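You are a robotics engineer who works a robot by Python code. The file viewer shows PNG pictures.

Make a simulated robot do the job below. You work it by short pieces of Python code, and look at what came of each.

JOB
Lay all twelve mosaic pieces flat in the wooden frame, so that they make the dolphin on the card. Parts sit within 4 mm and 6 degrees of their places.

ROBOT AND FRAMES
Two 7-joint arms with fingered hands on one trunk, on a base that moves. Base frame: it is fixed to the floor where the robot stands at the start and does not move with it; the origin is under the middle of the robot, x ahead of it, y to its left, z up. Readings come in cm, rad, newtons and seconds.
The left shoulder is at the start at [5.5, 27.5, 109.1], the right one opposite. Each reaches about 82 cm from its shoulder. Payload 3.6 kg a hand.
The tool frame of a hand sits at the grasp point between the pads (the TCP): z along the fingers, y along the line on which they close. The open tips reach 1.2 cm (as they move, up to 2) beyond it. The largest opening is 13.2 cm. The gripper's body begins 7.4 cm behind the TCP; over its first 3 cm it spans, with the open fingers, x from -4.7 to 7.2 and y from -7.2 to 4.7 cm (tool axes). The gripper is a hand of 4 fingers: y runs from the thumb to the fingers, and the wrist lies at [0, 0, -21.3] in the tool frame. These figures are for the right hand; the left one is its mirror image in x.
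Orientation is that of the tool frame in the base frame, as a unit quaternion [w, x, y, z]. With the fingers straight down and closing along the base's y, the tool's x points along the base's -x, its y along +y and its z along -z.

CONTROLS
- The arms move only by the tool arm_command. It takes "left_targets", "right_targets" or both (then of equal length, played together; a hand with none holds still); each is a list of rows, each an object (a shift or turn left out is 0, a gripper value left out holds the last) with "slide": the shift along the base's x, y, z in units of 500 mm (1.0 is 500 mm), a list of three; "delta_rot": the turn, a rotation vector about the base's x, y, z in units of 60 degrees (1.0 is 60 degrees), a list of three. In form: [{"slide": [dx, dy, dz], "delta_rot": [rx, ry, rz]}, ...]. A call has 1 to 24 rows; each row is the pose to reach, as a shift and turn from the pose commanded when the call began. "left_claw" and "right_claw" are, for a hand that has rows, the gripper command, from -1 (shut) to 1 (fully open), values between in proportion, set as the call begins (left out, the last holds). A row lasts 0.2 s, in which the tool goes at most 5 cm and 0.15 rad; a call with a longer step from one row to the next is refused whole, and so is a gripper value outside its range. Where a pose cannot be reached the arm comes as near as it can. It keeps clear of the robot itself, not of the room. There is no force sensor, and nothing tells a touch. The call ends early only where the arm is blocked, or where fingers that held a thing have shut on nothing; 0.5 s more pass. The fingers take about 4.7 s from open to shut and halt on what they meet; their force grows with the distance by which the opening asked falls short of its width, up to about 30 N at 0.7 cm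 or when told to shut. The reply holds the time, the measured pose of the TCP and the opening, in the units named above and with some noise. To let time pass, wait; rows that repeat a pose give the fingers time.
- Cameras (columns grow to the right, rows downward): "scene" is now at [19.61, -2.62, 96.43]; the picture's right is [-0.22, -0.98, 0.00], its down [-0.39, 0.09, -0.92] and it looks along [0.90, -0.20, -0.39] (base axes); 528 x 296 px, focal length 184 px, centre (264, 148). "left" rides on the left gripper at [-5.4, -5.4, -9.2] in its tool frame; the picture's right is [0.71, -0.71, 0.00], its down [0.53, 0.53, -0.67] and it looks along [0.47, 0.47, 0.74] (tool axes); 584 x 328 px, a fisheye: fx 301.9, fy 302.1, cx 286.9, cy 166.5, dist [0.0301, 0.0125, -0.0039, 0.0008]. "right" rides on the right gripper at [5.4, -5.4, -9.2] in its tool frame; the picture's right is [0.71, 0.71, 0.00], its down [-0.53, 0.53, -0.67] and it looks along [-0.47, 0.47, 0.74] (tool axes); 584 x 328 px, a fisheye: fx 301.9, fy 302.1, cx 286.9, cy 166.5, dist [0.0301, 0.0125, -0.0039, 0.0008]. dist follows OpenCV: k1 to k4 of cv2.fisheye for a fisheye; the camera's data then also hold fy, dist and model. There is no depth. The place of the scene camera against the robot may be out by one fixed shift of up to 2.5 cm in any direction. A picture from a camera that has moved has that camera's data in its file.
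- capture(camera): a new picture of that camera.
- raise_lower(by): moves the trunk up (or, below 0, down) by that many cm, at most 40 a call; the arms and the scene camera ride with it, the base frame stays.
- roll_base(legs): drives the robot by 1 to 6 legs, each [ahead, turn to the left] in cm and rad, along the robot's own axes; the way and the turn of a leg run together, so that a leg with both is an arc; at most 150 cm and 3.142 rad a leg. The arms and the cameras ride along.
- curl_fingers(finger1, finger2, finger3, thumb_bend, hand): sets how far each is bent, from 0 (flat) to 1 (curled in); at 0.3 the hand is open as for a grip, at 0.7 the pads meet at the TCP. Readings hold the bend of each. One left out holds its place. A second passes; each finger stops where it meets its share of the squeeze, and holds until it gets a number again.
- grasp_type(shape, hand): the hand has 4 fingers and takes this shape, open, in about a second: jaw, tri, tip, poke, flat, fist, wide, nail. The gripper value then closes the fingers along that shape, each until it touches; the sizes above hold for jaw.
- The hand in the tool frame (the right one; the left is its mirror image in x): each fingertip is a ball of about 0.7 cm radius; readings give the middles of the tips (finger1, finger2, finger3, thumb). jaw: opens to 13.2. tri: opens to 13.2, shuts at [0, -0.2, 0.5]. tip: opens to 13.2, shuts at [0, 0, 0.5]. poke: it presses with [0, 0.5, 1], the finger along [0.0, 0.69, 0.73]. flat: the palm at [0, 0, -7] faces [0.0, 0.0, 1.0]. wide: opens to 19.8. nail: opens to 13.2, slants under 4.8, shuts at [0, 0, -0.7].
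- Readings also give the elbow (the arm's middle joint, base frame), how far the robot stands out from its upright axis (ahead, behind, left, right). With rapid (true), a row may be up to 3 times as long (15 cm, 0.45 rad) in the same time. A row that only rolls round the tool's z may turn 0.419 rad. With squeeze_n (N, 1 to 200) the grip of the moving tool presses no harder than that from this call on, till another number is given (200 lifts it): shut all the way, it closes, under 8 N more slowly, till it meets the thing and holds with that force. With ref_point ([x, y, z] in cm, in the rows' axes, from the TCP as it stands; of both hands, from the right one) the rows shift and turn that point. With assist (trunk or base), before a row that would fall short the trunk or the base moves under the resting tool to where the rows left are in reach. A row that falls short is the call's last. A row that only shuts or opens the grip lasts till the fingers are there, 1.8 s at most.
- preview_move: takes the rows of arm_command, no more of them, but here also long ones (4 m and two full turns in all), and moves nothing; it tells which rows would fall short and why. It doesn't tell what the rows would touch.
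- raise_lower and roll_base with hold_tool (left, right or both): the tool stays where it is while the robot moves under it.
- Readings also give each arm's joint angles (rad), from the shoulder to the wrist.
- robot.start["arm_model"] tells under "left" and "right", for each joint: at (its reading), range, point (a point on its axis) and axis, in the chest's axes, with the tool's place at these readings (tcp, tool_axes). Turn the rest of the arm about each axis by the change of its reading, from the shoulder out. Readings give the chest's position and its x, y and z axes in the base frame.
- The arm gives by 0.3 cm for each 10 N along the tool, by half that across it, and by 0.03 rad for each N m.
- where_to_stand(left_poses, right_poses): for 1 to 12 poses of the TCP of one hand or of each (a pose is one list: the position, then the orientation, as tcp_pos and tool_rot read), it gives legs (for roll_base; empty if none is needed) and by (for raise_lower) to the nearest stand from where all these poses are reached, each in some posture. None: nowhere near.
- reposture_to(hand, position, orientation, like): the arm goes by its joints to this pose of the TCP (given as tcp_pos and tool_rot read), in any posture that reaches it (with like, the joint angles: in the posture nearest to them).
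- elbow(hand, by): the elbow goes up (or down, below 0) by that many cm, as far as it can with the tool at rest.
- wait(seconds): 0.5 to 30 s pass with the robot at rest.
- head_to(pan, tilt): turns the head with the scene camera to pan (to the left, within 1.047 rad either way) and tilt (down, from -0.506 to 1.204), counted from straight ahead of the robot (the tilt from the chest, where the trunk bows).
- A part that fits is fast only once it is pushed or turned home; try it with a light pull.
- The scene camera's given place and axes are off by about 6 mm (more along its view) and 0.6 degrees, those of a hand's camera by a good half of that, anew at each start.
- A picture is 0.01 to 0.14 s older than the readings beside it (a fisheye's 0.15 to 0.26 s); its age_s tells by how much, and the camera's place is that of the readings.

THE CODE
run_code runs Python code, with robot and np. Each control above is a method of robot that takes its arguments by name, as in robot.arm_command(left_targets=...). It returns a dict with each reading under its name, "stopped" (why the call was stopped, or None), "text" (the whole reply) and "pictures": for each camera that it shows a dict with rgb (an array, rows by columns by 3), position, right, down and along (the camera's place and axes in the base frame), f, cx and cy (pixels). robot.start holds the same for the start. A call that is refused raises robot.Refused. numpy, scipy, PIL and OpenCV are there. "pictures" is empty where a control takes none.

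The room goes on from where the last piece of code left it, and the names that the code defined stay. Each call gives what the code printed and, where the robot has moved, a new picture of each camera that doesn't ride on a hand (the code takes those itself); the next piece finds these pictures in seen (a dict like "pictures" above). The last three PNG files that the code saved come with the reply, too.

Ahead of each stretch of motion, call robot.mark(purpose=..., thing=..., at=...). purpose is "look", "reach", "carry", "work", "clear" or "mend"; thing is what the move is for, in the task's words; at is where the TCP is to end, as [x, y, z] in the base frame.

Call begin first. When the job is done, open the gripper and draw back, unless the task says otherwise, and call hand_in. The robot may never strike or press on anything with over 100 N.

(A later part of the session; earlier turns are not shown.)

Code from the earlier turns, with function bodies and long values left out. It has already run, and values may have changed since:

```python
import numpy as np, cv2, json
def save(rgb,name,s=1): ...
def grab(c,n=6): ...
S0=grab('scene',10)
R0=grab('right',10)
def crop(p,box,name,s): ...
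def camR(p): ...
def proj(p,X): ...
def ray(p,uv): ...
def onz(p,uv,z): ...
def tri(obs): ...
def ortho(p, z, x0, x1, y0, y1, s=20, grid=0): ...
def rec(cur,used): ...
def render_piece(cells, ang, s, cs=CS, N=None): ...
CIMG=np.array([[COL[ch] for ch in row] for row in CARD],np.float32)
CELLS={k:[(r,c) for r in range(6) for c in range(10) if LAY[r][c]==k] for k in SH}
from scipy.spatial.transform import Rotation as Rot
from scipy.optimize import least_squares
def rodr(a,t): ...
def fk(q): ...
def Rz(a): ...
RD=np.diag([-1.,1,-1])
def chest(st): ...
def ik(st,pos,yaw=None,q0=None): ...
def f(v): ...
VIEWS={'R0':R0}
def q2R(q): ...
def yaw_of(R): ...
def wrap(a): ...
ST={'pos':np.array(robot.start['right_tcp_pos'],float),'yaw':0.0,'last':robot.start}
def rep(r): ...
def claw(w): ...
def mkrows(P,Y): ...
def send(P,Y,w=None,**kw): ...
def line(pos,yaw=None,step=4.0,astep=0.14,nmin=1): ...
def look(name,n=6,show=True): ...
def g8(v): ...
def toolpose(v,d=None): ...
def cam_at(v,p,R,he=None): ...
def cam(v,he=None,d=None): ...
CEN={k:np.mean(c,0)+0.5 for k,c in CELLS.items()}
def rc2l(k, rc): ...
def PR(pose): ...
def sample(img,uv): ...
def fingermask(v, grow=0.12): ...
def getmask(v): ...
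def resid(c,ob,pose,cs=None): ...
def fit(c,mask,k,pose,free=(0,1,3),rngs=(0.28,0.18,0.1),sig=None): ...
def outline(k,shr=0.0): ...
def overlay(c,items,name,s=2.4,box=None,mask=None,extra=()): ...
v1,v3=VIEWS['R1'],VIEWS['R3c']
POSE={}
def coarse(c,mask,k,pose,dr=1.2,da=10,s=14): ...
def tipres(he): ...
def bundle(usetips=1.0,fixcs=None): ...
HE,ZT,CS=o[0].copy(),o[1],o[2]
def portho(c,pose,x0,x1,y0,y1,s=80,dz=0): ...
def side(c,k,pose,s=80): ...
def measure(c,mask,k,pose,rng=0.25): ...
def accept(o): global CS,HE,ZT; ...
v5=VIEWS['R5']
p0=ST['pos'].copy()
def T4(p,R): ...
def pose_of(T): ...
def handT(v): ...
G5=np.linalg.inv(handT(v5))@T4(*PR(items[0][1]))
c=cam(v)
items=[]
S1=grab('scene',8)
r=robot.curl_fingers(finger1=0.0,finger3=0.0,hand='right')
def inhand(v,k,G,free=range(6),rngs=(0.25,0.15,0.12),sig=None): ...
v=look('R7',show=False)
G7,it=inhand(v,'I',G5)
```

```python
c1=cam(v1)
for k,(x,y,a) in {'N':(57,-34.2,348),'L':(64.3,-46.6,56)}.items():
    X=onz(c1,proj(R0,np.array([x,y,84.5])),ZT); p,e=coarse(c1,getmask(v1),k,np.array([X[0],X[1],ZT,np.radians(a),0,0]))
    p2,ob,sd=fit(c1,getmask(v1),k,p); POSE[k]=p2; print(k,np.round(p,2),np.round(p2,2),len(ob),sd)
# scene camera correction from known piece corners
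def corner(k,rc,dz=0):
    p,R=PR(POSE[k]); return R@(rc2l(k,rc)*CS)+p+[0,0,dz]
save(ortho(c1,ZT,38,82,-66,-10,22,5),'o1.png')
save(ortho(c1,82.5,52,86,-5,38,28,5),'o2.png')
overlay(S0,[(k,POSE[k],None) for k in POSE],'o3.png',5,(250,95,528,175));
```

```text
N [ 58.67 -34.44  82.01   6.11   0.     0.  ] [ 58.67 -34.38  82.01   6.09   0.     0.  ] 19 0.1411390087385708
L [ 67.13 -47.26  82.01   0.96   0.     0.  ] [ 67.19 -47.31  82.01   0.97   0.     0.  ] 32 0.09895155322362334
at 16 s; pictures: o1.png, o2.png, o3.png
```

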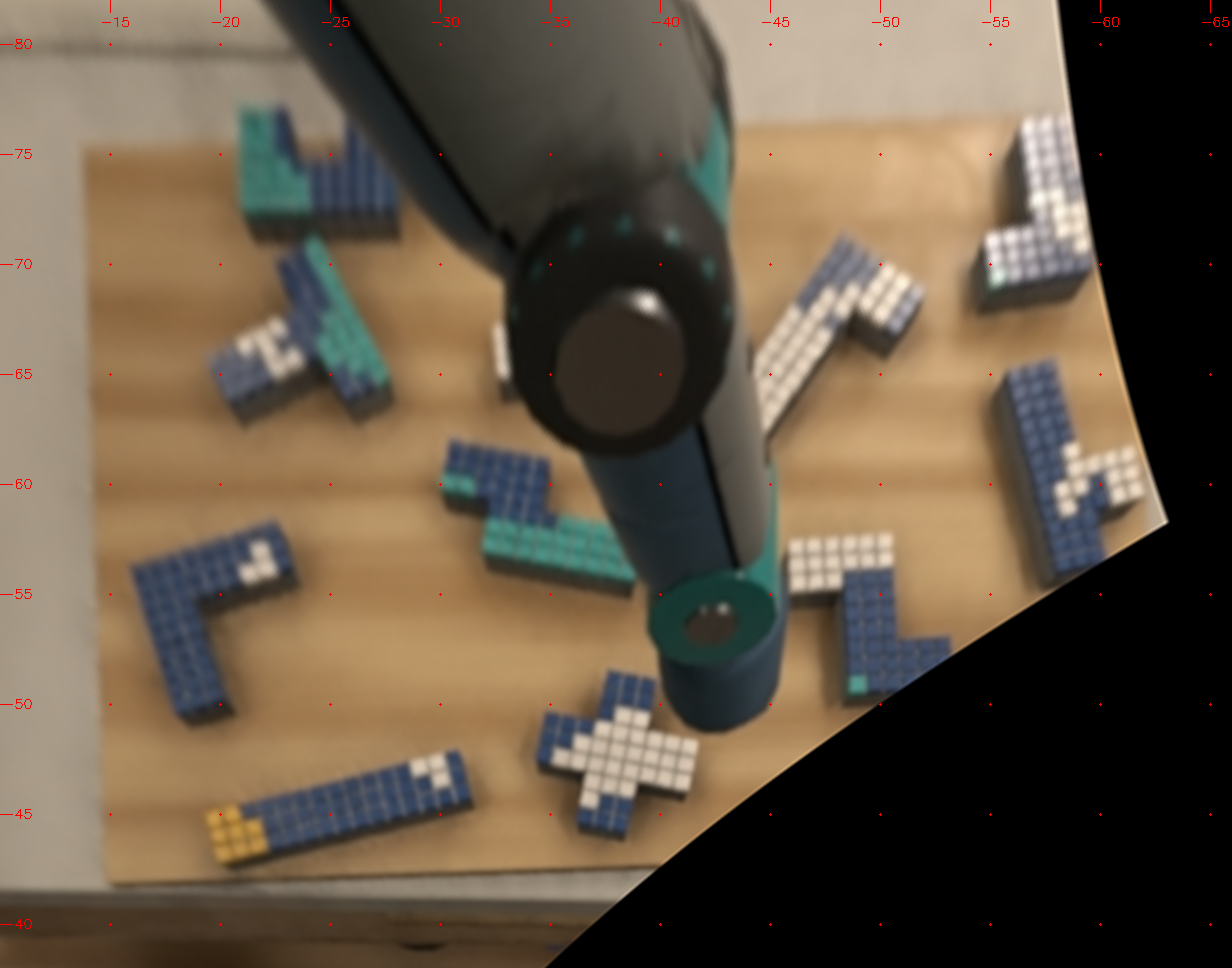

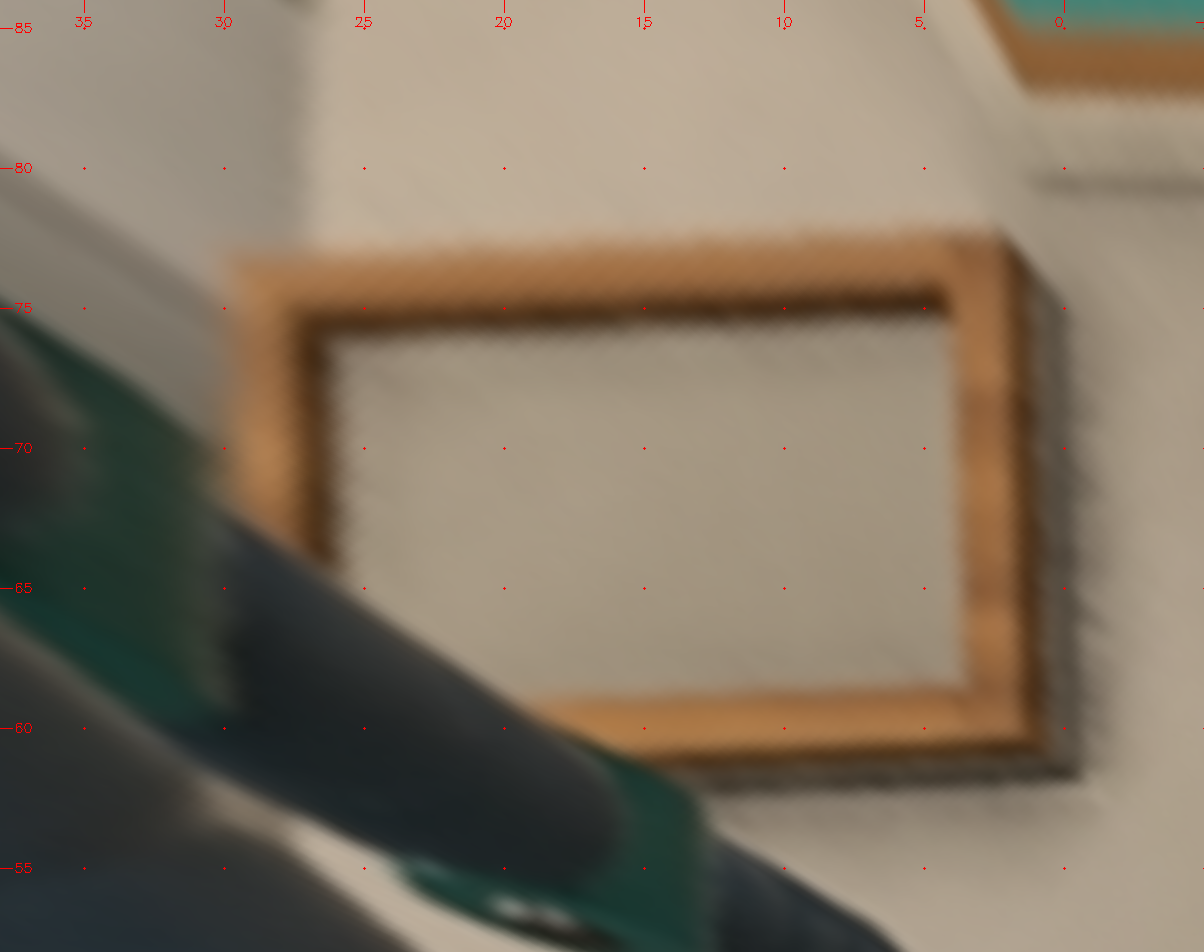

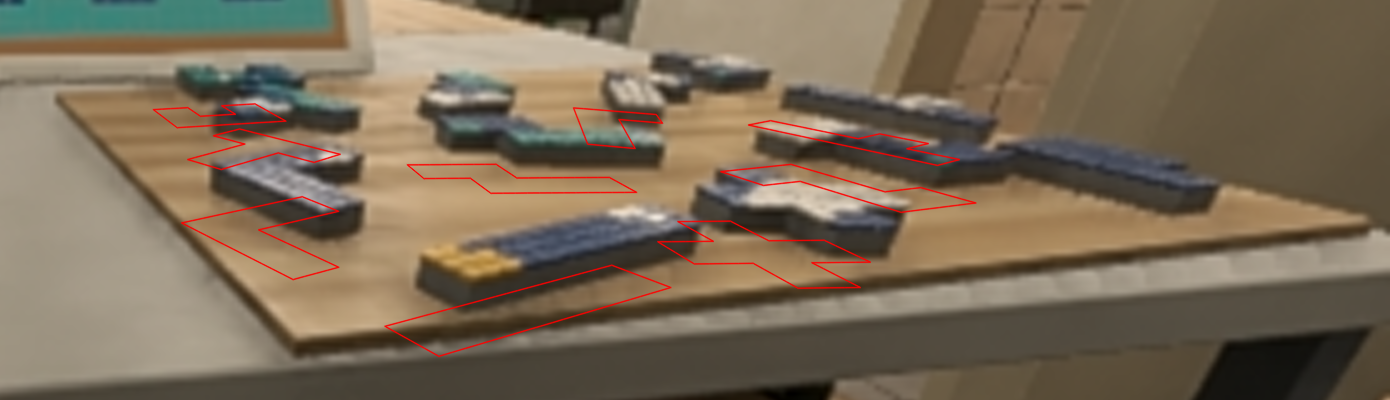

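```python
cor=[(corner('I',(0,1)),(420,254)),(corner('I',(0,0)),(467,280)),(corner('I',(5,0)),(699,222)),(corner('I',(5,1)),(637,205)),
(corner('V',(0,10)),(212,163)),(corner('V',(0,7)),(320,214)),(corner('V',(1,7)),(364,203)),(corner('V',(3,9)),(363,157)),
(corner('Y',(0,7)),(783,88)),(corner('Z',(2,6)),(757,128)),(corner('Z',(5,7)),(935,164)),(corner('Z',(5,9)),(1012,153)),(corner('N',(4,4)),(437,120)),(corner('N',(6,8)),(665,142))]
def scam(S,x):
    R=Rot.from_rotvec(x[3:]).as_matrix()@camR(S); q=dict(S); q.update(position=S['position']+x[:3],right=R[:,0],down=R[:,1],along=R[:,2]); return q
f=lambda x:np.r_[np.concatenate([proj(scam(S0,x),X)-(np.array(uv)/5+[249.5,94.5]) for X,uv in cor])/0.5,x[:3]/2,x[3:]/0.01]
r_=least_squares(f,np.zeros(6),loss='cauchy'); SC=r_.x; print(np.round(SC,3),np.round(r_.fun,1)); cS=scam(S0,SC)
TH=1.25
def draw(c,items,box,bg,ss=4):
    im=np.empty(((box[3]-box[1])*ss,(box[2]-box[0])*ss,3),np.float32); im[:]=bg
    px=lambda X:np.round(((proj(c,X)-box[:2]+0.5)*ss-0.5)*16).astype(np.int32)
    for k,pose in items:
        p,R=PR(pose)
        for a,b,n in outline(k): cv2.fillConvexPoly(im,px(np.array([a,b,b-[0,0,TH],a-[0,0,TH]])@R.T+p),(52,48,42),8,4)
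        tl=np.array([(r*3+i,cc*3+j) for r,cc in CELLS[k] for i in range(3) for j in range(3)])
        Q=px((rc2l(k,(tl[:,None]+np.array([[0,0],[0,1],[1,1],[1,0]]))/3)*CS)@R.T+p)
        for (i,j),q in zip(tl,Q): cv2.fillConvexPoly(im,q,tuple(float(z) for z in CIMG[i,j]*0.95),8,4)
    return cv2.GaussianBlur(cv2.resize(im,None,fx=1/ss,fy=1/ss,interpolation=cv2.INTER_AREA),(0,0),0.6)
from scipy.optimize import minimize
def sfit(c,k,x,y,box,others=(),angs=range(0,360,20),bg=(160,128,88)):
    box=np.array(box); ref=c['rgb'][box[1]:box[3],box[0]:box[2]]
    f=lambda q:np.minimum(((draw(c,[(k,[q[0],q[1],ZT,q[2]])]+[(o_,POSE[o_]) for o_ in others],box,bg)-ref)**2).sum(-1),12000).mean()
    res=[]
    for a in angs:
        q0=np.array([x,y,np.radians(a)]); r=minimize(f,q0,method='Nelder-Mead',options=dict(initial_simplex=q0+np.r_[[[0,0,0]],np.diag([1,1,.2])],maxfev=90)); res.append((r.fun,r.x))
    res.sort(key=lambda t:t[0]); print(k,[(round(float(a)),np.round(b*[1,1,57.3],1).tolist()) for a,b in res[:6]]); q=res[0][1]
    return np.array([q[0],q[1],ZT,q[2],0,0])
X=onz(cS,np.array([250+1105/5,95+160/5]),ZT); print(X); POSE['P']=sfit(cS,'P',X[0],X[1],(448,120,497,140),'Z')
X=onz(cS,np.array([250+468/5,95+88/5]),ZT); print(X); POSE['W']=sfit(cS,'W',X[0],X[1],(330,108,357,119))
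POSE['F']=sfit(c1,'F',72.5,-58,(0,68,32,118),angs=range(240,320,20),bg=(200,160,120))
p2,ob,sd=fit(c1,getmask(v1),'F',POSE['F']); print(p2,len(ob),sd)
overlay(cS,[(k,POSE[k],None) for k in POSE],'o3.png',5,(250,95,528,175));
overlay(c1,[('F',p2,ob)],'o1.png',8,(0,60,100,130));
FC=[tri([(cS,np.array([45+a/8-.5,100+b/8-.5])),(c1,np.array(uv)/2.5-.5)]) for (a,b),uv in (((1315,208),(808,592)),((1325,83),(660,675)),((505,108),(853,753)))]
print(FC); print(onz(cS,np.array([45+103/8-.5,100+280/8-.5]),FC[0][0][2]))
```

```text
[-1.612  0.7   -2.023  0.     0.004  0.026] [-3.2 -0.3 -0.7 -0.6 -0.1  0.8  1.  -0.1 -0.6  1.1  0.4 -0.1  0.9  0.3  1.4  0.1 -0.6 -0.2 -2.  -0.5  0.1 -0.5  0.2  1.  -0.7 -0.5  0.4  0.7 -0.8  0.3 -1.
  0.   0.4  2.6]
[ 49.00220507 -56.43450722  82.01149573]
P [(1533, [49.7, -57.5, 356.8]), (1535, [49.7, -57.5, -0.9]), (1535, [49.6, -57.5, 355.8]), (1537, [49.7, -57.4, -0.9]), (1537, [49.7, -57.5, -3.0]), (1537, [49.7, -57.5, 356.9])]
[ 68.0652931  -36.29262837  82.01149573]
W [(4644, [68.9, -36.5, 99.5]), (4683, [68.8, -36.5, 99.0]), (4684, [68.9, -36.5, 100.9]), (4908, [63.6, -34.6, -26.8]), (5092, [68.1, -35.3, 77.7]), (5099, [68.1, -35.2, 78.3])]
F [(4421, [72.2, -58.0, 279.6]), (4432, [72.3, -57.9, 281.3]), (4467, [72.2, -57.7, 283.3]), (5342, [71.6, -58.5, 260.7])]
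[ 72.230312   -58.24680998  82.01149573   4.79494214   0.           0.        ] 15 0.19410595363899663
[(array([60.2870498 ,  2.44851736, 82.03308525]), [array([1.2, 1.4]), array([0.6, 2. ])]), (array([78.49011397,  3.46204692, 81.91747515]), [array([0.9, 1.1]), array([0.5, 1.7])]), (array([77.18170889, 31.22671089, 82.22876648]), [array([2. , 1.7]), array([1. , 1.9])])]
[60.6883999  32.42291512 82.03308525]
at 16 s; pictures: o3.png, o1.png
```

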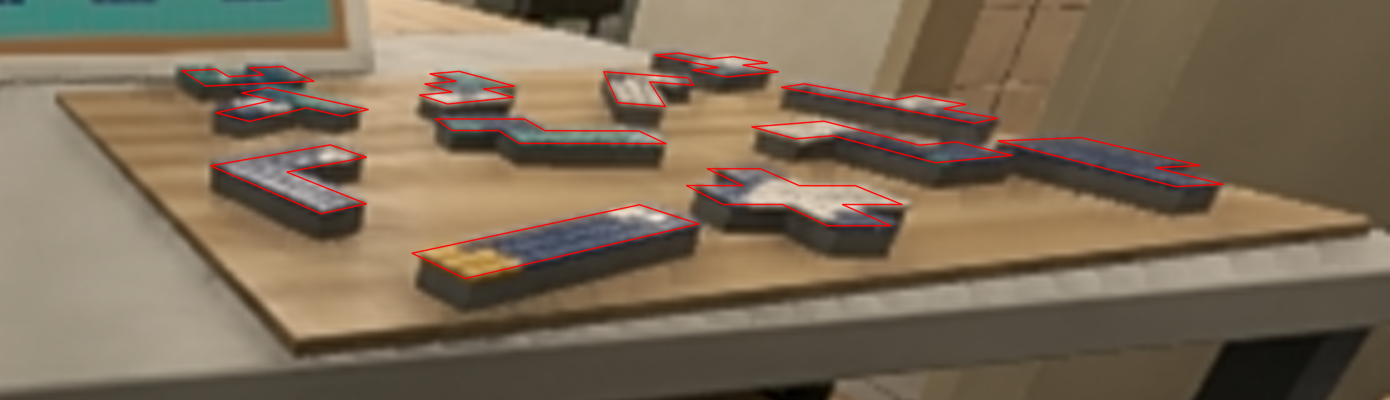

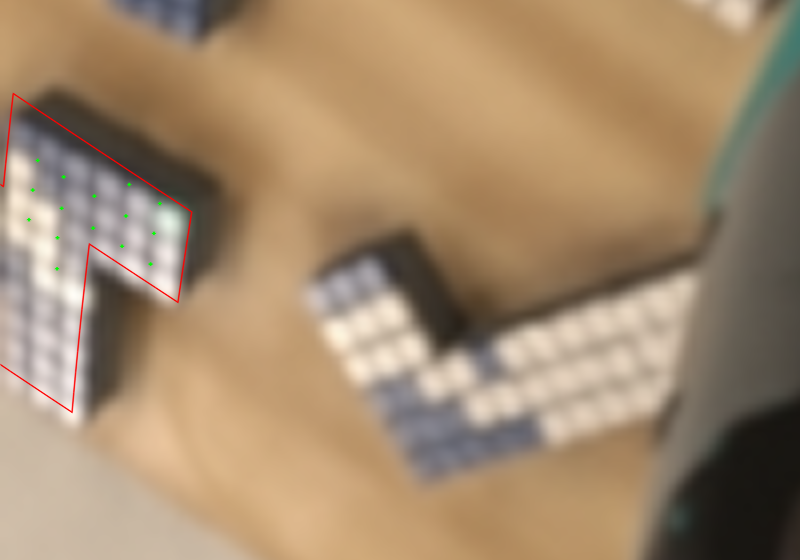

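```python
FR=np.array([68.7,16.5,82.4,np.radians(2.4)])   # centre, z of laid tops, yaw
def slot(k,fr=None):
    fr=FR if fr is None else fr
    return np.r_[Rz(fr[3])@np.r_[(np.array([3,5])-CEN[k])*CS,0]+fr[:3],fr[3],0,0]
GR={'I':((2.5,.5),0,1),'T':((4.5,1.5),90,3),'P':((1.3,2),0,2),'W':((5,3.42),90,2),'X':((2.5,3.5),90,3),'Y':((1,4.75),90,2),'N':((5,5.75),90,2),'F':((3,5.58),90,2),'Z':((3.5,7.5),0,1),'L':((1.5,7.3),90,1),'U':((4.5,9.5),180,1),'V':((.5,8.58),90,1)}
def gpose(k,pose):
    rc,a,w=GR[k]; p,R=PR(pose); return R@(rc2l(k,rc)*CS)+p+[0,0,0.5],wrap(pose[3])+np.radians(a)
def prev(st,seq):
    P=[Rz(-st[2])@(np.array(p)-[st[0],st[1],st[3]]) for p,y in seq]; Y=[y-st[2] for p,y in seq]
    t=robot.preview_move(right_targets=mkrows(P,Y))['text']; return ' | '.join(l for l in t.split('\n') if 'fingertips' not in l)
st1=(8.3,3.0,0.70,0)
for k in 'ITPWXYNZLU':
    a,ya=gpose(k,POSE[k]); b,yb=gpose(k,slot(k)); up=np.array([0,0,5])
    seq=[(b+up,yb),(b,yb)] if k=='I' else [((64,-12,88),(ya+2.5)/2),(a+up,ya),(a,ya),(a+up,ya),((64,-12,88),(ya+yb)/2),(b+up,yb),(b,yb)]
    print(k,np.round(a,1),round(np.degrees(ya)),np.round(b,1),round(np.degrees(yb)),prev(st1,seq))
    print('    ',np.round(ik(st1,a,ya)[0],2),np.round(ik(st1,b,yb)[0],2))
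```

```text
I [ 45.4 -25.4  82.5] 104 [69.4 27.3 82.9] 2 every row is in reach
     [-0.12  2.57 -1.12  2.51 -0.43  0.11 -0.34] [ 1.58  0.73 -1.55  1.32 -1.57  1.3  -3.  ]
T [ 66.3 -23.   82.5] 208 [64.8 24.7 82.9] 92 every row is in reach
     [ 0.56  2.1  -1.08  2.01 -1.26  0.91 -1.27] [ 1.59  0.73 -1.57  1.23 -1.39  1.33  1.44]
P [ 49.6 -57.7  82.5] -3 [72.5 23.9 82.9] 2 every row is in reach
     [-0.    2.22 -1.91  1.6  -2.62 -0.73 -3.  ] [ 1.6   0.83 -1.62  1.39 -1.57  1.25 -3.  ]
W [ 69.3 -37.2  82.5] 189 [63.7 20.1 82.9] 92 every row is in reach
     [ 0.48  2.16 -1.31  1.66 -0.86  0.83 -1.61] [ 1.59  0.89 -1.6   1.48 -1.41  1.28  1.53]
X [ 47.9 -38.   82.5] 79 [69.7 20.1 82.9] 92 right hand would fall short: row 6, 7 (row 6: joint 1, 2 at its end (1 is at the shoulder); short by 13.8 cm and 0.052 rad; another posture of the arm reaches the last pose; with assist the robot looks for a place from which the rows are in reach)
     [ 0.04  2.56 -1.57  2.35  0.11  0.21 -0.77] [ 1.49  0.85 -1.44  1.21 -1.47  1.39  1.31]
Y [ 60.6 -59.3  82.5] 194 [73.5 17.3 82.9] 92 every row is in reach
     [ 0.56  2.09 -2.09  1.16 -0.02  0.9  -2.77] [ 1.53  0.9  -1.56  1.13 -1.37  1.34  1.18]
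N [ 59.  -34.1  82.5] 79 [64.  14.5 82.9] 92 every row is in reach
     [ 0.52  2.39 -1.46  2.12 -1.02  0.6   0.52] [ 1.55  1.07 -1.58  1.67 -1.45  1.27  1.55]
Z [ 54.1 -49.6  82.5] 3 [67.8 10.5 82.9] 2 right hand would fall short: row 6, 7 (row 6: joint 1, 2 at its end (1 is at the shoulder); short by 4.1 cm and 0.0 rad; another posture of the arm reaches the last pose; with assist the robot looks for a place from which the rows are in reach)
     [-0.26  2.35 -1.49  1.82 -2.66 -0.59 -2.93] [ 1.57  1.18 -1.66  1.83 -1.57  1.21 -3.  ]
L [ 67.5 -46.9  82.5] 145 [72.5 11.1 82.9] 92 every row is in reach
     [ 0.47  2.16 -1.56  1.45 -0.55  0.82 -1.29] [ 1.5   1.11 -1.56  1.41 -1.4   1.3   1.23]
U [ 73.5 -24.5  82.5] 91 [65.6  5.6 82.9] 182 every row is in reach
     [ 0.29  1.93 -0.73  1.66 -1.21  1.07  0.6 ] [ 1.43  1.33 -1.5   1.85 -1.5   1.28 -0.11]
at 16 s; pictures: scene
```

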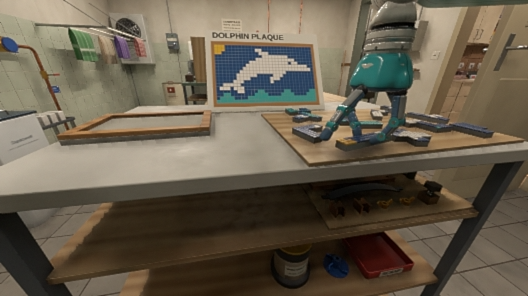

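```python
def test(st,ks):
    for k in ks:
        a,ya=gpose(k,POSE[k]); b,yb=gpose(k,slot(k)); up=np.array([0,0,4])
        seq=[(b+up,yb),(b,yb)] if k=='I' else [(b+up,yb),((66,-12,87),(ya+yb)/2),(a+up,ya),(a,ya),(a+up,ya),((66,-12,87),(ya+yb)/2),(b+up,yb),(b,yb)]
        print('  ',k,prev(st,seq)[:150])
for st in [(8.3,3.0,0.70,8),(8.3,3.0,0.70,12),(8.3,2.7,0.62,8)]:
    print(st); test(st,'ITPWXYNZLUFV')
```

```text
(8.3, 3.0, 0.7, 8)
   I every row is in reach
   T every row is in reach
   P every row is in reach
   W every row is in reach
   X every row is in reach
   Y every row is in reach
   N every row is in reach
   Z every row is in reach
   L every row is in reach
   U every row is in reach
   F right hand would fall short: row 3, 4, 5 (row 3: the arm is stretched; short by 1.4 cm and 0.017 rad; another posture of the arm reaches the last pose
   V every row is in reach
(8.3, 3.0, 0.7, 12)
   I every row is in reach
   T every row is in reach
   P every row is in reach
   W every row is in reach
   X every row is in reach
   Y every row is in reach
   N every row is in reach
   Z every row is in reach
   L every row is in reach
   U every row is in reach
   F right hand would fall short: row 3, 4, 5 (row 3: the arm is stretched; short by 2.2 cm and 0.035 rad; another posture of the arm reaches the last pose
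   V every row is in reach
(8.3, 2.7, 0.62, 8)
   I right hand would fall short: row 2 (row 2: the arm is stretched; short by 1.8 cm and 0.0 rad; the last pose is in reach with the trunk moved by -5.0 c
   T every row is in reach
   P right hand would fall short: row 8 (row 8: the arm is stretched; short by 2.8 cm and 0.0 rad; the last pose is in reach with the trunk moved by -5.0 c
   W every row is in reach
   X every row is in reach
   Y every row is in reach
   N every row is in reach
   Z every row is in reach
   L every row is in reach
   U every row is in reach
   F right hand would fall short: row 3, 4, 5 (row 3: the arm is stretched; short by 1.0 cm and 0.017 rad; another posture of the arm reaches the last pose
   V every row is in reach
at 16 s; pictures: scene
```

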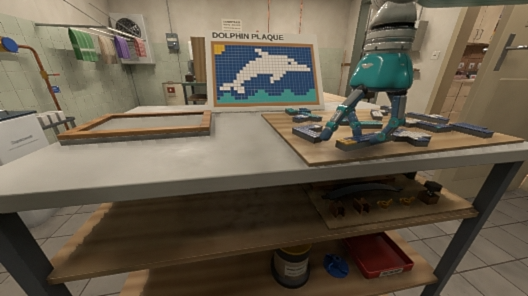

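```python
robot.mark(purpose='carry',thing='mosaic piece I (sun)',at=[69.4,27.3,83])
def curve(wps,yaw=None,step=4.3,astep=0.143,nmin=3,ease=True,yfrac=(0,1)):
    # smooth path through rounded corners, slow at both ends
    pts=[ST['pos']]+[np.array(w,float) for w in wps]; yaw=ST['yaw'] if yaw is None else yaw
    for it in range(4):
        q=[pts[0]]
        for i,(a,b) in enumerate(zip(pts[:-1],pts[1:])):
            L=np.linalg.norm(b-a); f=min(0.25 if it else 0.4,6/max(L,1e-6))
            if i>0: q.append(a+(b-a)*f)
            if i<len(pts)-2: q.append(b-(b-a)*f)
        pts=q+[pts[-1]]
    pts=np.array(pts); s=np.r_[0,np.cumsum(np.linalg.norm(np.diff(pts,axis=0),axis=1))]
    for n in range(nmin,60):
        w=np.ones(n)
        if ease: w=np.minimum(w,np.minimum(0.3+0.35*np.arange(n),0.15+0.3*np.arange(n)[::-1]))
        u=np.cumsum(w)/w.sum(); wy=np.ones(n); wy[-1]=0.4; wy[0]=0.4; uy=np.cumsum(wy)/wy.sum()
        if s[-1]*w.max()/w.sum()<=step and abs(yaw-ST['yaw'])/wy.sum()<=astep: break
    return [np.array([np.interp(a*s[-1],s,pts[:,j]) for j in range(3)]) for a in u],[ST['yaw']+(yaw-ST['yaw'])*a for a in uy]
P,Y=curve([[45.6,-25.8,88],[49,-31,92]],np.radians(20))
r=send(P,Y)
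r=robot.roll_base(legs=[[9.0,0.72]]); rep(r); print(r['text'])
```

```text
t 18.6 stop None | tcp [48.96, -31.26, 92.05] cmd [ 49. -31.  92.] yaw 19.92 cmd 20.00 zax [-0.0056 -0.003 ] w 8.21
   q [1.304, 1.154, -0.97, 1.702, -1.532, 1.728, 2.047] tips [[9.49, 0.04, -0.83], [0.02, 1.43, 0.48], [-9.53, -0.1, -0.87], [-0.07, -1.61, 0.47]] chest [1.58, 0.02, 106.79]
t 21.1 stop None | tcp [67.65, 9.45, 92.15] cmd [ 49. -31.  92.] yaw 61.34 cmd 20.00 zax [-0.0003  0.0045] w 8.21
   q [1.302, 1.157, -0.965, 1.71, -1.534, 1.721, 2.049] tips [[9.49, 0.04, -0.83], [0.02, 1.43, 0.48], [-9.53, -0.1, -0.87], [-0.07, -1.61, 0.47]] chest [11.59, 1.7, 106.85]
t: 21.1
left_tcp_pos: [38.07, 37.72, 106.68]
left_tool_rot: [0.0, -0.352, 0.936, 0.0]
left_width: 13.19
left_shape: jaw
left_bend: [0.3, 0.3, 0.3, 0.3]
left_fingertips: [[-7.32, 0.03, 0.51], [0.04, 7.24, 0.55], [7.31, 0.03, 0.46], [-0.04, -7.36, 0.48]]
left_joint angles: [1.812, 0.712, -1.037, 1.522, -1.302, 1.892, -0.298]
left_elbow: [13.35, 49.62, 118.3]
right_tcp_pos: [67.65, 9.45, 92.15]
right_tool_rot: [0.001, -0.51, 0.86, 0.002]
right_width: 8.21
right_shape: fingers
right_bend: [0.08, 0.65, 0.08, 0.64]
right_fingertips: [[9.49, 0.04, -0.83], [0.02, 1.43, 0.48], [-9.53, -0.1, -0.87], [-0.07, -1.61, 0.47]]
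right_joint angles: [1.302, 1.157, -0.965, 1.71, -1.534, 1.721, 2.049]
right_elbow: [63.88, -18.93, 109.07]
trunk travel left (down, up): [-34.5, 33.1]
robot x, y, heading: [10.13, 0.81, 0.72]
stands out: [58.9, 25.9, 41.6, 57.1]
chest position: [11.59, 1.7, 106.85]
chest axes: [[0.7511, 0.6569, -0.0666], [-0.6583, 0.7527, -0.0002], [0.0501, 0.044, 0.9978]]
head pan, tilt: [-0.218, 0.405]
at 21 s; pictures: scene
```

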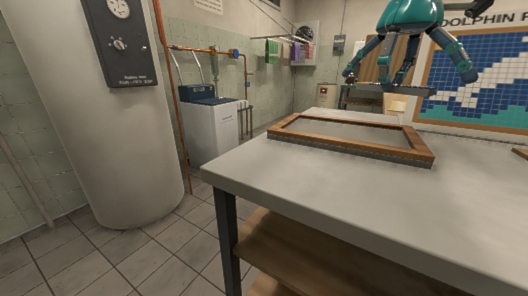

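```python
ST['pos']=np.array([67.55,9.6,92.1]); ST['yaw']=np.radians(61.3)
r=robot.wait(seconds=0.5); rep(r)
v=look('R8',show=False); G8,it=inhand(v,'I',G7)
def frame_lines(fr,hx=7.3,hy=12.1,dz=-0.3):
    Q=np.array([[hx,hy,dz],[hx,-hy,dz],[-hx,-hy,dz],[-hx,hy,dz],[hx,hy,dz]])@Rz(fr[3]).T+fr[:3]
    return [np.linspace(a,b,20) for a,b in zip(Q[:-1],Q[1:])]
overlay(cam(v),[it],'a.png',2.4,None,None,frame_lines(FR));
S2=grab('scene',8); crop(S2,(255,60,460,180),'b.png',7)
```

```text
t 21.6 stop None | tcp [67.6, 9.41, 92.14] cmd [67.55  9.6  92.1 ] yaw 61.34 cmd 61.30 zax [-0.0003  0.0045] w 8.21
   q [1.302, 1.155, -0.967, 1.707, -1.534, 1.721, 2.047] tips [[9.49, 0.04, -0.83], [0.02, 1.43, 0.48], [-9.53, -0.1, -0.87], [-0.07, -1.61, 0.47]] chest [11.45, 1.61, 106.82]
held I [67.541  9.467 91.58   1.07   0.017  0.011] in hand [ 0.019  0.078 -0.56  -0.001  0.015 -0.006] 56 0.16
at 22 s; pictures: scene, a.png, b.png
```

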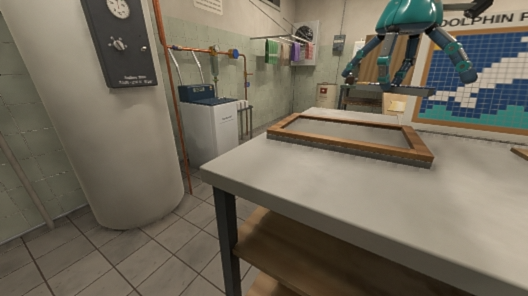

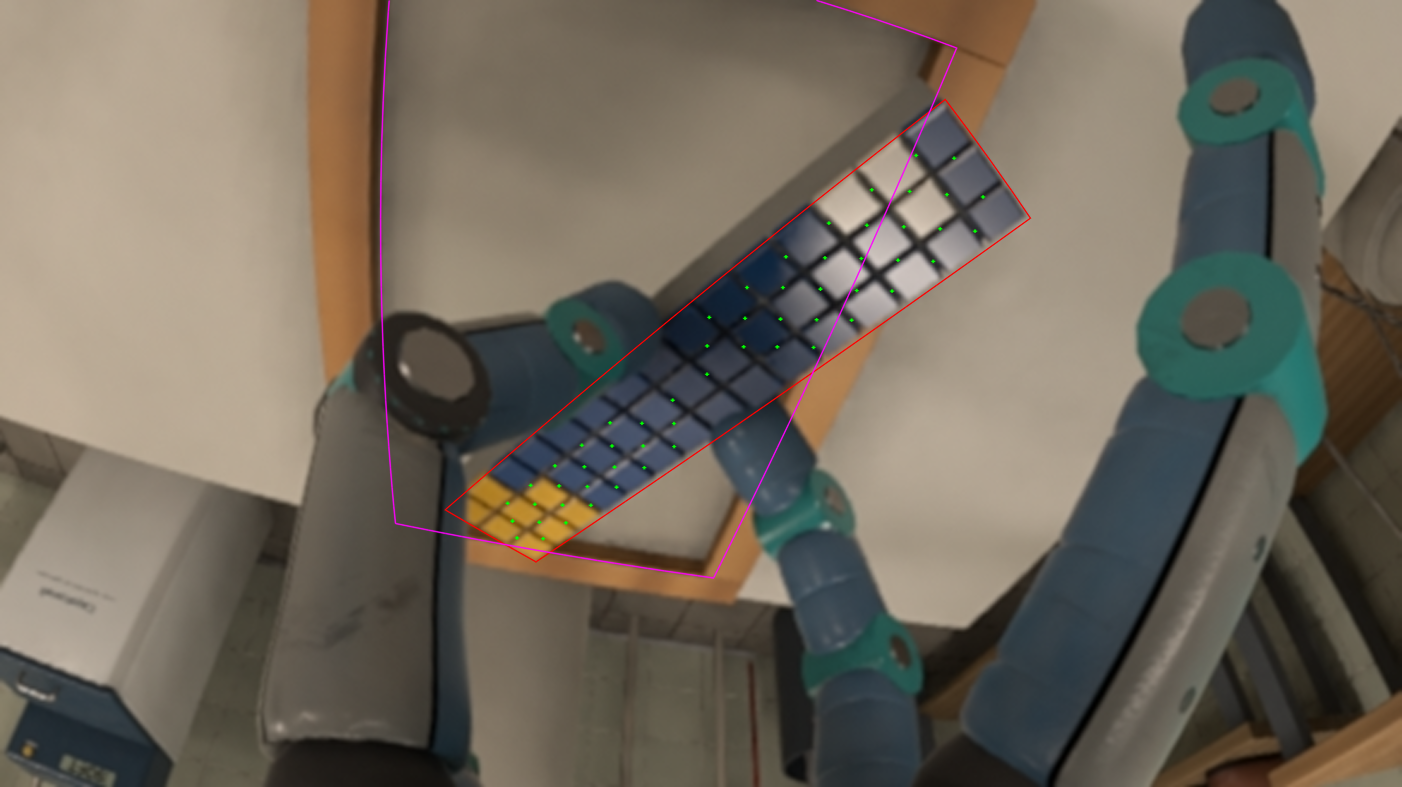

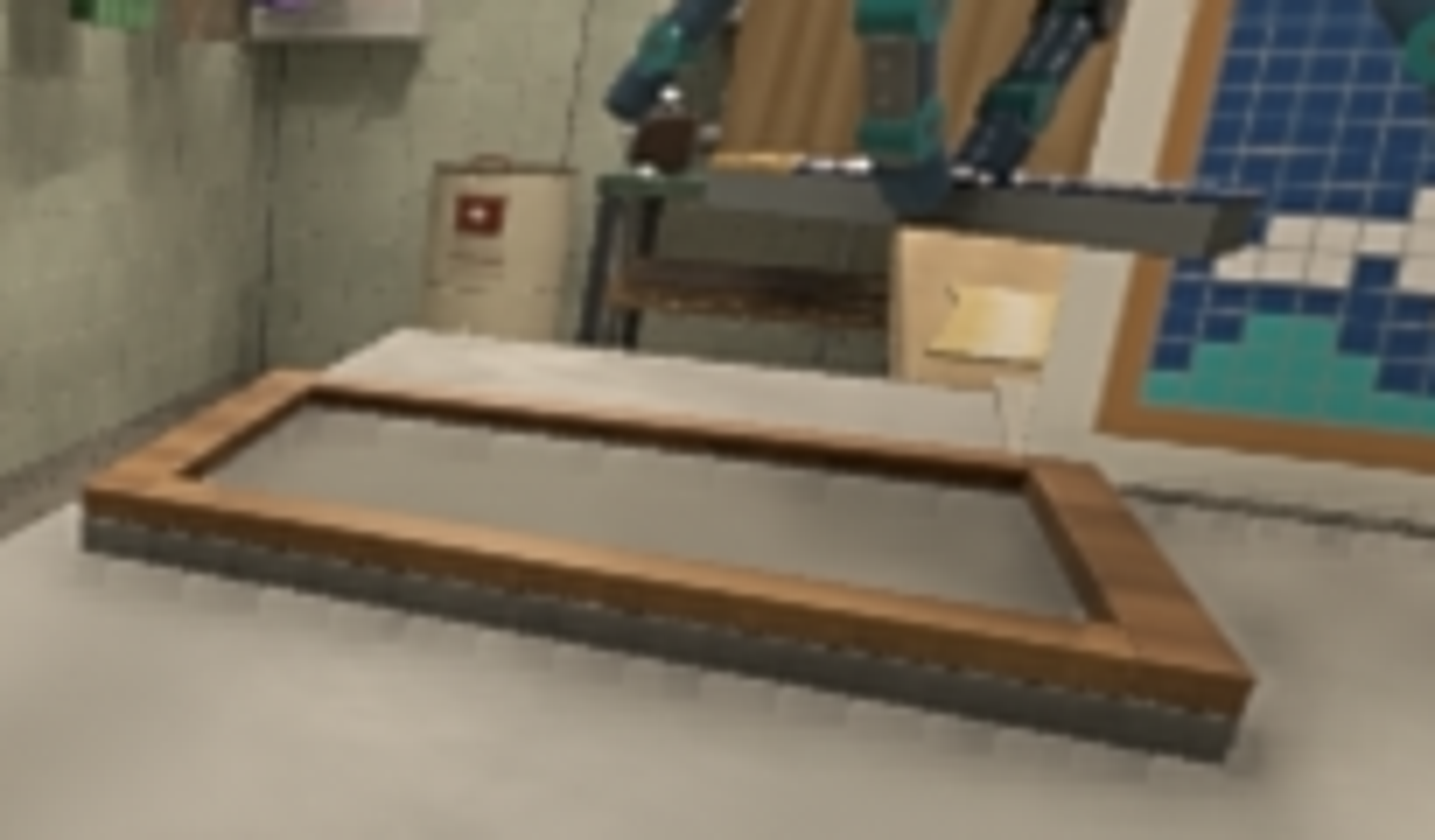

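```python
FM=np.array([69.05,16.6,82.1,np.radians(2.4),7.3,12.1,2.0,0.7])  # x,y,rim top z,yaw,half inner x,y, rim width, rim height
SIDES=[(np.array([1.,0,0]),4,5),(np.array([0,1.,0]),5,4),(np.array([-1.,0,0]),4,5),(np.array([0,-1.,0]),5,4)]
def fpt(fm,sd,kind,t):
    sd=np.atleast_1d(sd).astype(int); kind=np.atleast_1d(kind); t=np.atleast_1d(t)
    n=np.array([s[0] for s in SIDES])[sd]; h=np.array([fm[4],fm[5],fm[4],fm[5]])[sd]; tg=np.stack([-n[:,1],n[:,0],n[:,2]],-1)
    X=n*(h+fm[6]*(kind==2))[:,None]+tg*t[:,None]; X[:,2]=-fm[7]*(kind==1)
    return X@Rz(fm[3]).T+fm[:3]
def piecemask(c,items,grow=2,th=None):
    m=np.zeros((328,584),np.uint8); th=TH if th is None else th
    for k,pose in items:
        p,R=PR(pose)
        for r,cc in CELLS[k]:
            Q=rc2l(k,[(r,cc),(r+1,cc),(r,cc+1),(r+1,cc+1)])*CS; Q=np.r_[Q+[0,0,.05],Q-[0,0,th]]
            cv2.fillConvexPoly(m,cv2.convexHull(np.round(proj(c,Q@R.T+p)).astype(np.int32)),1)
    return cv2.dilate(m,np.ones((2*grow+1,)*2,np.uint8))>0
def fmeasure(c,mask,fm,rng=6):
    out=[]; ss=np.arange(-rng-2,rng+2.01,0.25); cl=Rz(-fm[3])@(c['position']-fm[:3])
    for sd,(n,i,j) in enumerate(SIDES):
        inner=cl@n<fm[i]; 
        for kind in (0,1,2):
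            if kind==1 and not inner: continue
            for t in np.arange(-fm[j]+0.5,fm[j]-0.49,0.5):
                u,u2,ui,ub,uo=proj(c,fpt(fm,[sd]*5,[kind,kind,0,1,2],[t,t+.1,t,t,t]))
                tt=(u2-u)/np.linalg.norm(u2-u); nn=np.array([-tt[1],tt[0]]); nn*=np.sign(nn@(uo-ui))
                if kind<2 and inner and abs((ui-ub)@nn)<4: continue
                if kind==0 and not inner and cl@n<fm[i]+0.3: continue
                if kind==2 and -0.3<cl@n-fm[i]-fm[6]<3: continue
                uv=u+ss[:,None,None]*nn+np.linspace(-2.5,2.5,5)[None,:,None]*tt; f_=uv.reshape(-1,2)
                if f_.min()<1 or f_[:,0].max()>582 or f_[:,1].max()>326 or mask[np.round(f_[:,1]).astype(int),np.round(f_[:,0]).astype(int)].any(): continue
                pr=sample(c['rgb'],uv).mean(1)
                if kind==0: y=pr[:,0] if inner else pr[:,0]-pr[:,2]
                elif kind==1: y=-pr[:,2]-0.5*pr[:,1]
                else: y=pr[:,2] if cl@n<fm[i]+fm[6] else -pr[:,0]
                g=y[8:]-y[:-8]; q=int(np.argmax(g))
                if q<2 or q>len(g)-3 or g[q]<8: continue
                lo,hi=max(0,q-8),min(len(g),q+9); w=np.clip(g[lo:hi]-0.5*g[q],0,None); d=(w@ss[4:-4][lo:hi])/w.sum()
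                out.append((sd,kind,t,*(u+nn*d),*nn))
    return np.array(out).reshape(-1,7)
def fresid(c,ob,fm): return ((proj(c,fpt(fm,ob[:,0],ob[:,1],ob[:,2]))-ob[:,3:5])*ob[:,5:7]).sum(1) if len(ob) else np.zeros(0)
def ffit(c,mask,fm,free=(0,1,3),rngs=(10,5,3)):
    fm=fm.copy(); free=list(free); f0=fm.copy()
    for rg in rngs:
        ob=fmeasure(c,mask,fm,rg)
        def f(x):
            q=fm.copy(); q[free]=x; return np.r_[fresid(c,ob,q),0.3*(x-f0[free])]
        r=least_squares(f,fm[free],loss='cauchy',f_scale=0.15*rg); fm[free]=r.x
    return fm,ob,1.48*np.median(np.abs(r.fun[:len(ob)]))
def flines(fm): return [fpt(fm,[sd]*20,[kind]*20,np.linspace(-1,1,20)*(fm[SIDES[sd][2]]+fm[6]*(kind==2))) for sd in range(4) for kind in range(3)]
v8=VIEWS['R8']; c=cam(v8); m8=getmask(v8)|piecemask(c,[it[:2]])
fm,ob,sd=ffit(c,m8,FM,(0,1,3,4,5,6,7)); print(np.round(fm,3),len(ob),sd,{(int(a),int(b)):int(((ob[:,0]==a)&(ob[:,1]==b)).sum()) for a,b in ob[:,:2]})
FM=fm; FOBS=[('R8',ob)]
FR=np.array([FM[0],FM[1],FM[2]-FM[7]+TH,FM[3]])
tgt=slot('I'); goal=tgt[:3]+Rz(FR[3])@np.array([-0.3,-0.4,0]); goal[2]=85.2
P,Y=curve([[68.5,20,87.5],goal],FR[3])
print(goal,len(P),robot.preview_move(right_targets=mkrows(P,Y))['text'])
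overlay(c,[it],'a.png',2.4,None,None,flines(FM));
```

```text
[68.139 16.481 82.1    0.037  8.224 12.006 -0.004  0.582] 14 0.05675388061871268 {(1, 0): 3, (1, 1): 1, (1, 2): 1, (2, 0): 9}
[68.65849808 26.90687431 85.2       ] 9 every row is in reach
right fingertips at the last pose, as now bent (base frame): [[59.2, 26.5, 86.0], [68.7, 28.3, 84.7], [78.2, 27.2, 86.1], [68.8, 25.2, 84.6]]
at 22 s; pictures: scene, a.png
```

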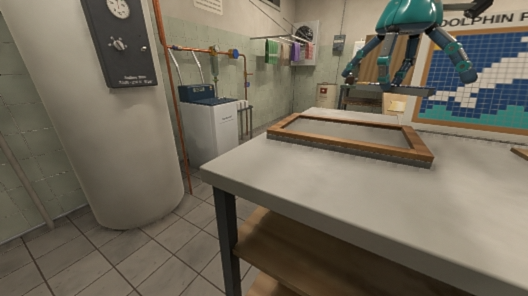

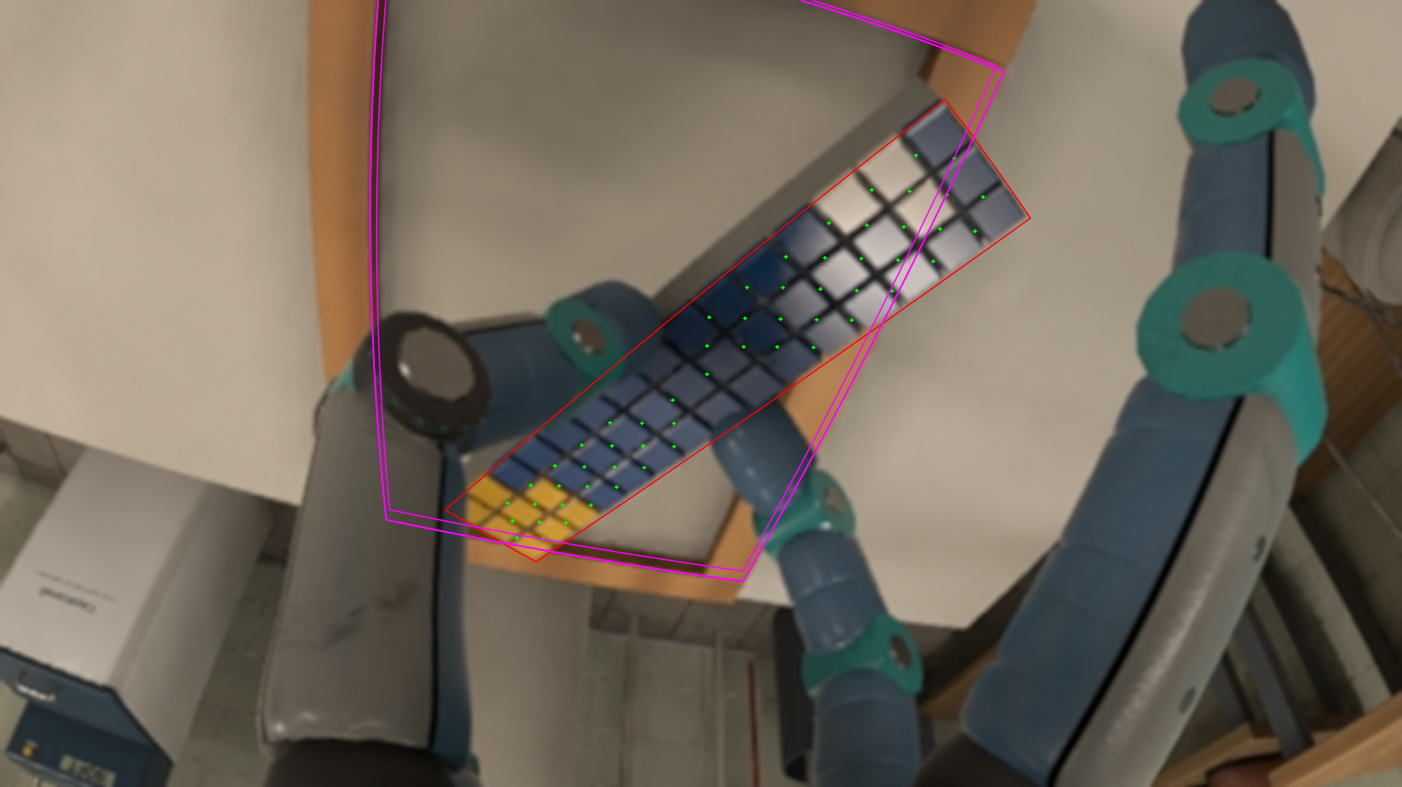

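```python
pts={'far in':[(373,10),(369,250)],'far out':[(308,10),(312,250)],'right in':[(825,3),(935,38)],'near in':[(945,43),(790,402),(706,573)],'near out':[(1035,5),(818,450),(735,603)],'left in':[(560,555),(706,573)],'left out':[(470,566),(735,603)]}
for k_,q in pts.items():
    X=onz(c,np.array(q)/2.4-.5,82.1); print(k_,np.round((X-[69,16.5,0])@Rz(np.radians(2.4)),2)[:,:2].tolist())
```

```text
far in [[7.43, -9.54], [7.4, -1.97]]
far out [[9.34, -9.34], [9.41, -1.6]]
right in [[-3.88, -12.09], [-6.93, -12.14]]
near in [[-7.24, -12.1], [-7.29, 0.91], [-7.16, 11.8]]
near out [[-9.18, -13.97], [-9.14, 2.96], [-9.19, 13.98]]
left in [[-0.53, 12.17], [-7.16, 11.8]]
left out [[3.53, 14.37], [-9.19, 13.98]]
at 22 s; pictures: none, as the robot has not moved
```

```python
FM=np.array([69.07,16.45,82.1,np.radians(1.8),7.33,12.1,2.0,0.7])
FR=np.array([FM[0],FM[1],FM[2]-FM[7]+TH,FM[3]])
tgt=slot('I'); goal=tgt[:3]+Rz(FR[3])@np.array([-0.3,-0.45,0]); goal[2]=85.2
P,Y=curve([[68.5,20,87.5],goal],FR[3])
r=send(P,Y); r=robot.wait(seconds=0.5); rep(r)
v=look('R9',show=False); G9,it9=inhand(v,'I',G8)
overlay(cam(v),[it9],'a.png',2.4,None,None,flines(FM));
```

```text
t 23.9 stop None | tcp [69.72, 26.68, 85.15] cmd [69.64 26.82 85.2 ] yaw 1.95 cmd 1.80 zax [-0.0001  0.004 ] w 8.2
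   q [1.459, 0.546, -1.098, 0.874, -1.73, 1.611, 2.852] tips [[9.49, 0.04, -0.83], [0.02, 1.43, 0.48], [-9.53, -0.1, -0.87], [-0.07, -1.61, 0.47]] chest [11.46, 1.64, 106.83]
t 24.4 stop None | tcp [69.73, 26.68, 85.13] cmd [69.64 26.82 85.2 ] yaw 1.95 cmd 1.80 zax [-0.0001  0.006 ] w 8.2
   q [1.459, 0.546, -1.098, 0.874, -1.731, 1.609, 2.85] tips [[9.49, 0.04, -0.83], [0.02, 1.43, 0.48], [-9.53, -0.1, -0.87], [-0.07, -1.61, 0.47]] chest [11.46, 1.63, 106.83]
held I [69.736 26.753 84.59   0.035  0.021 -0.003] in hand [ 0.009  0.07  -0.54   0.001  0.015 -0.004] 55 0.15
at 24 s; pictures: scene, a.png
```

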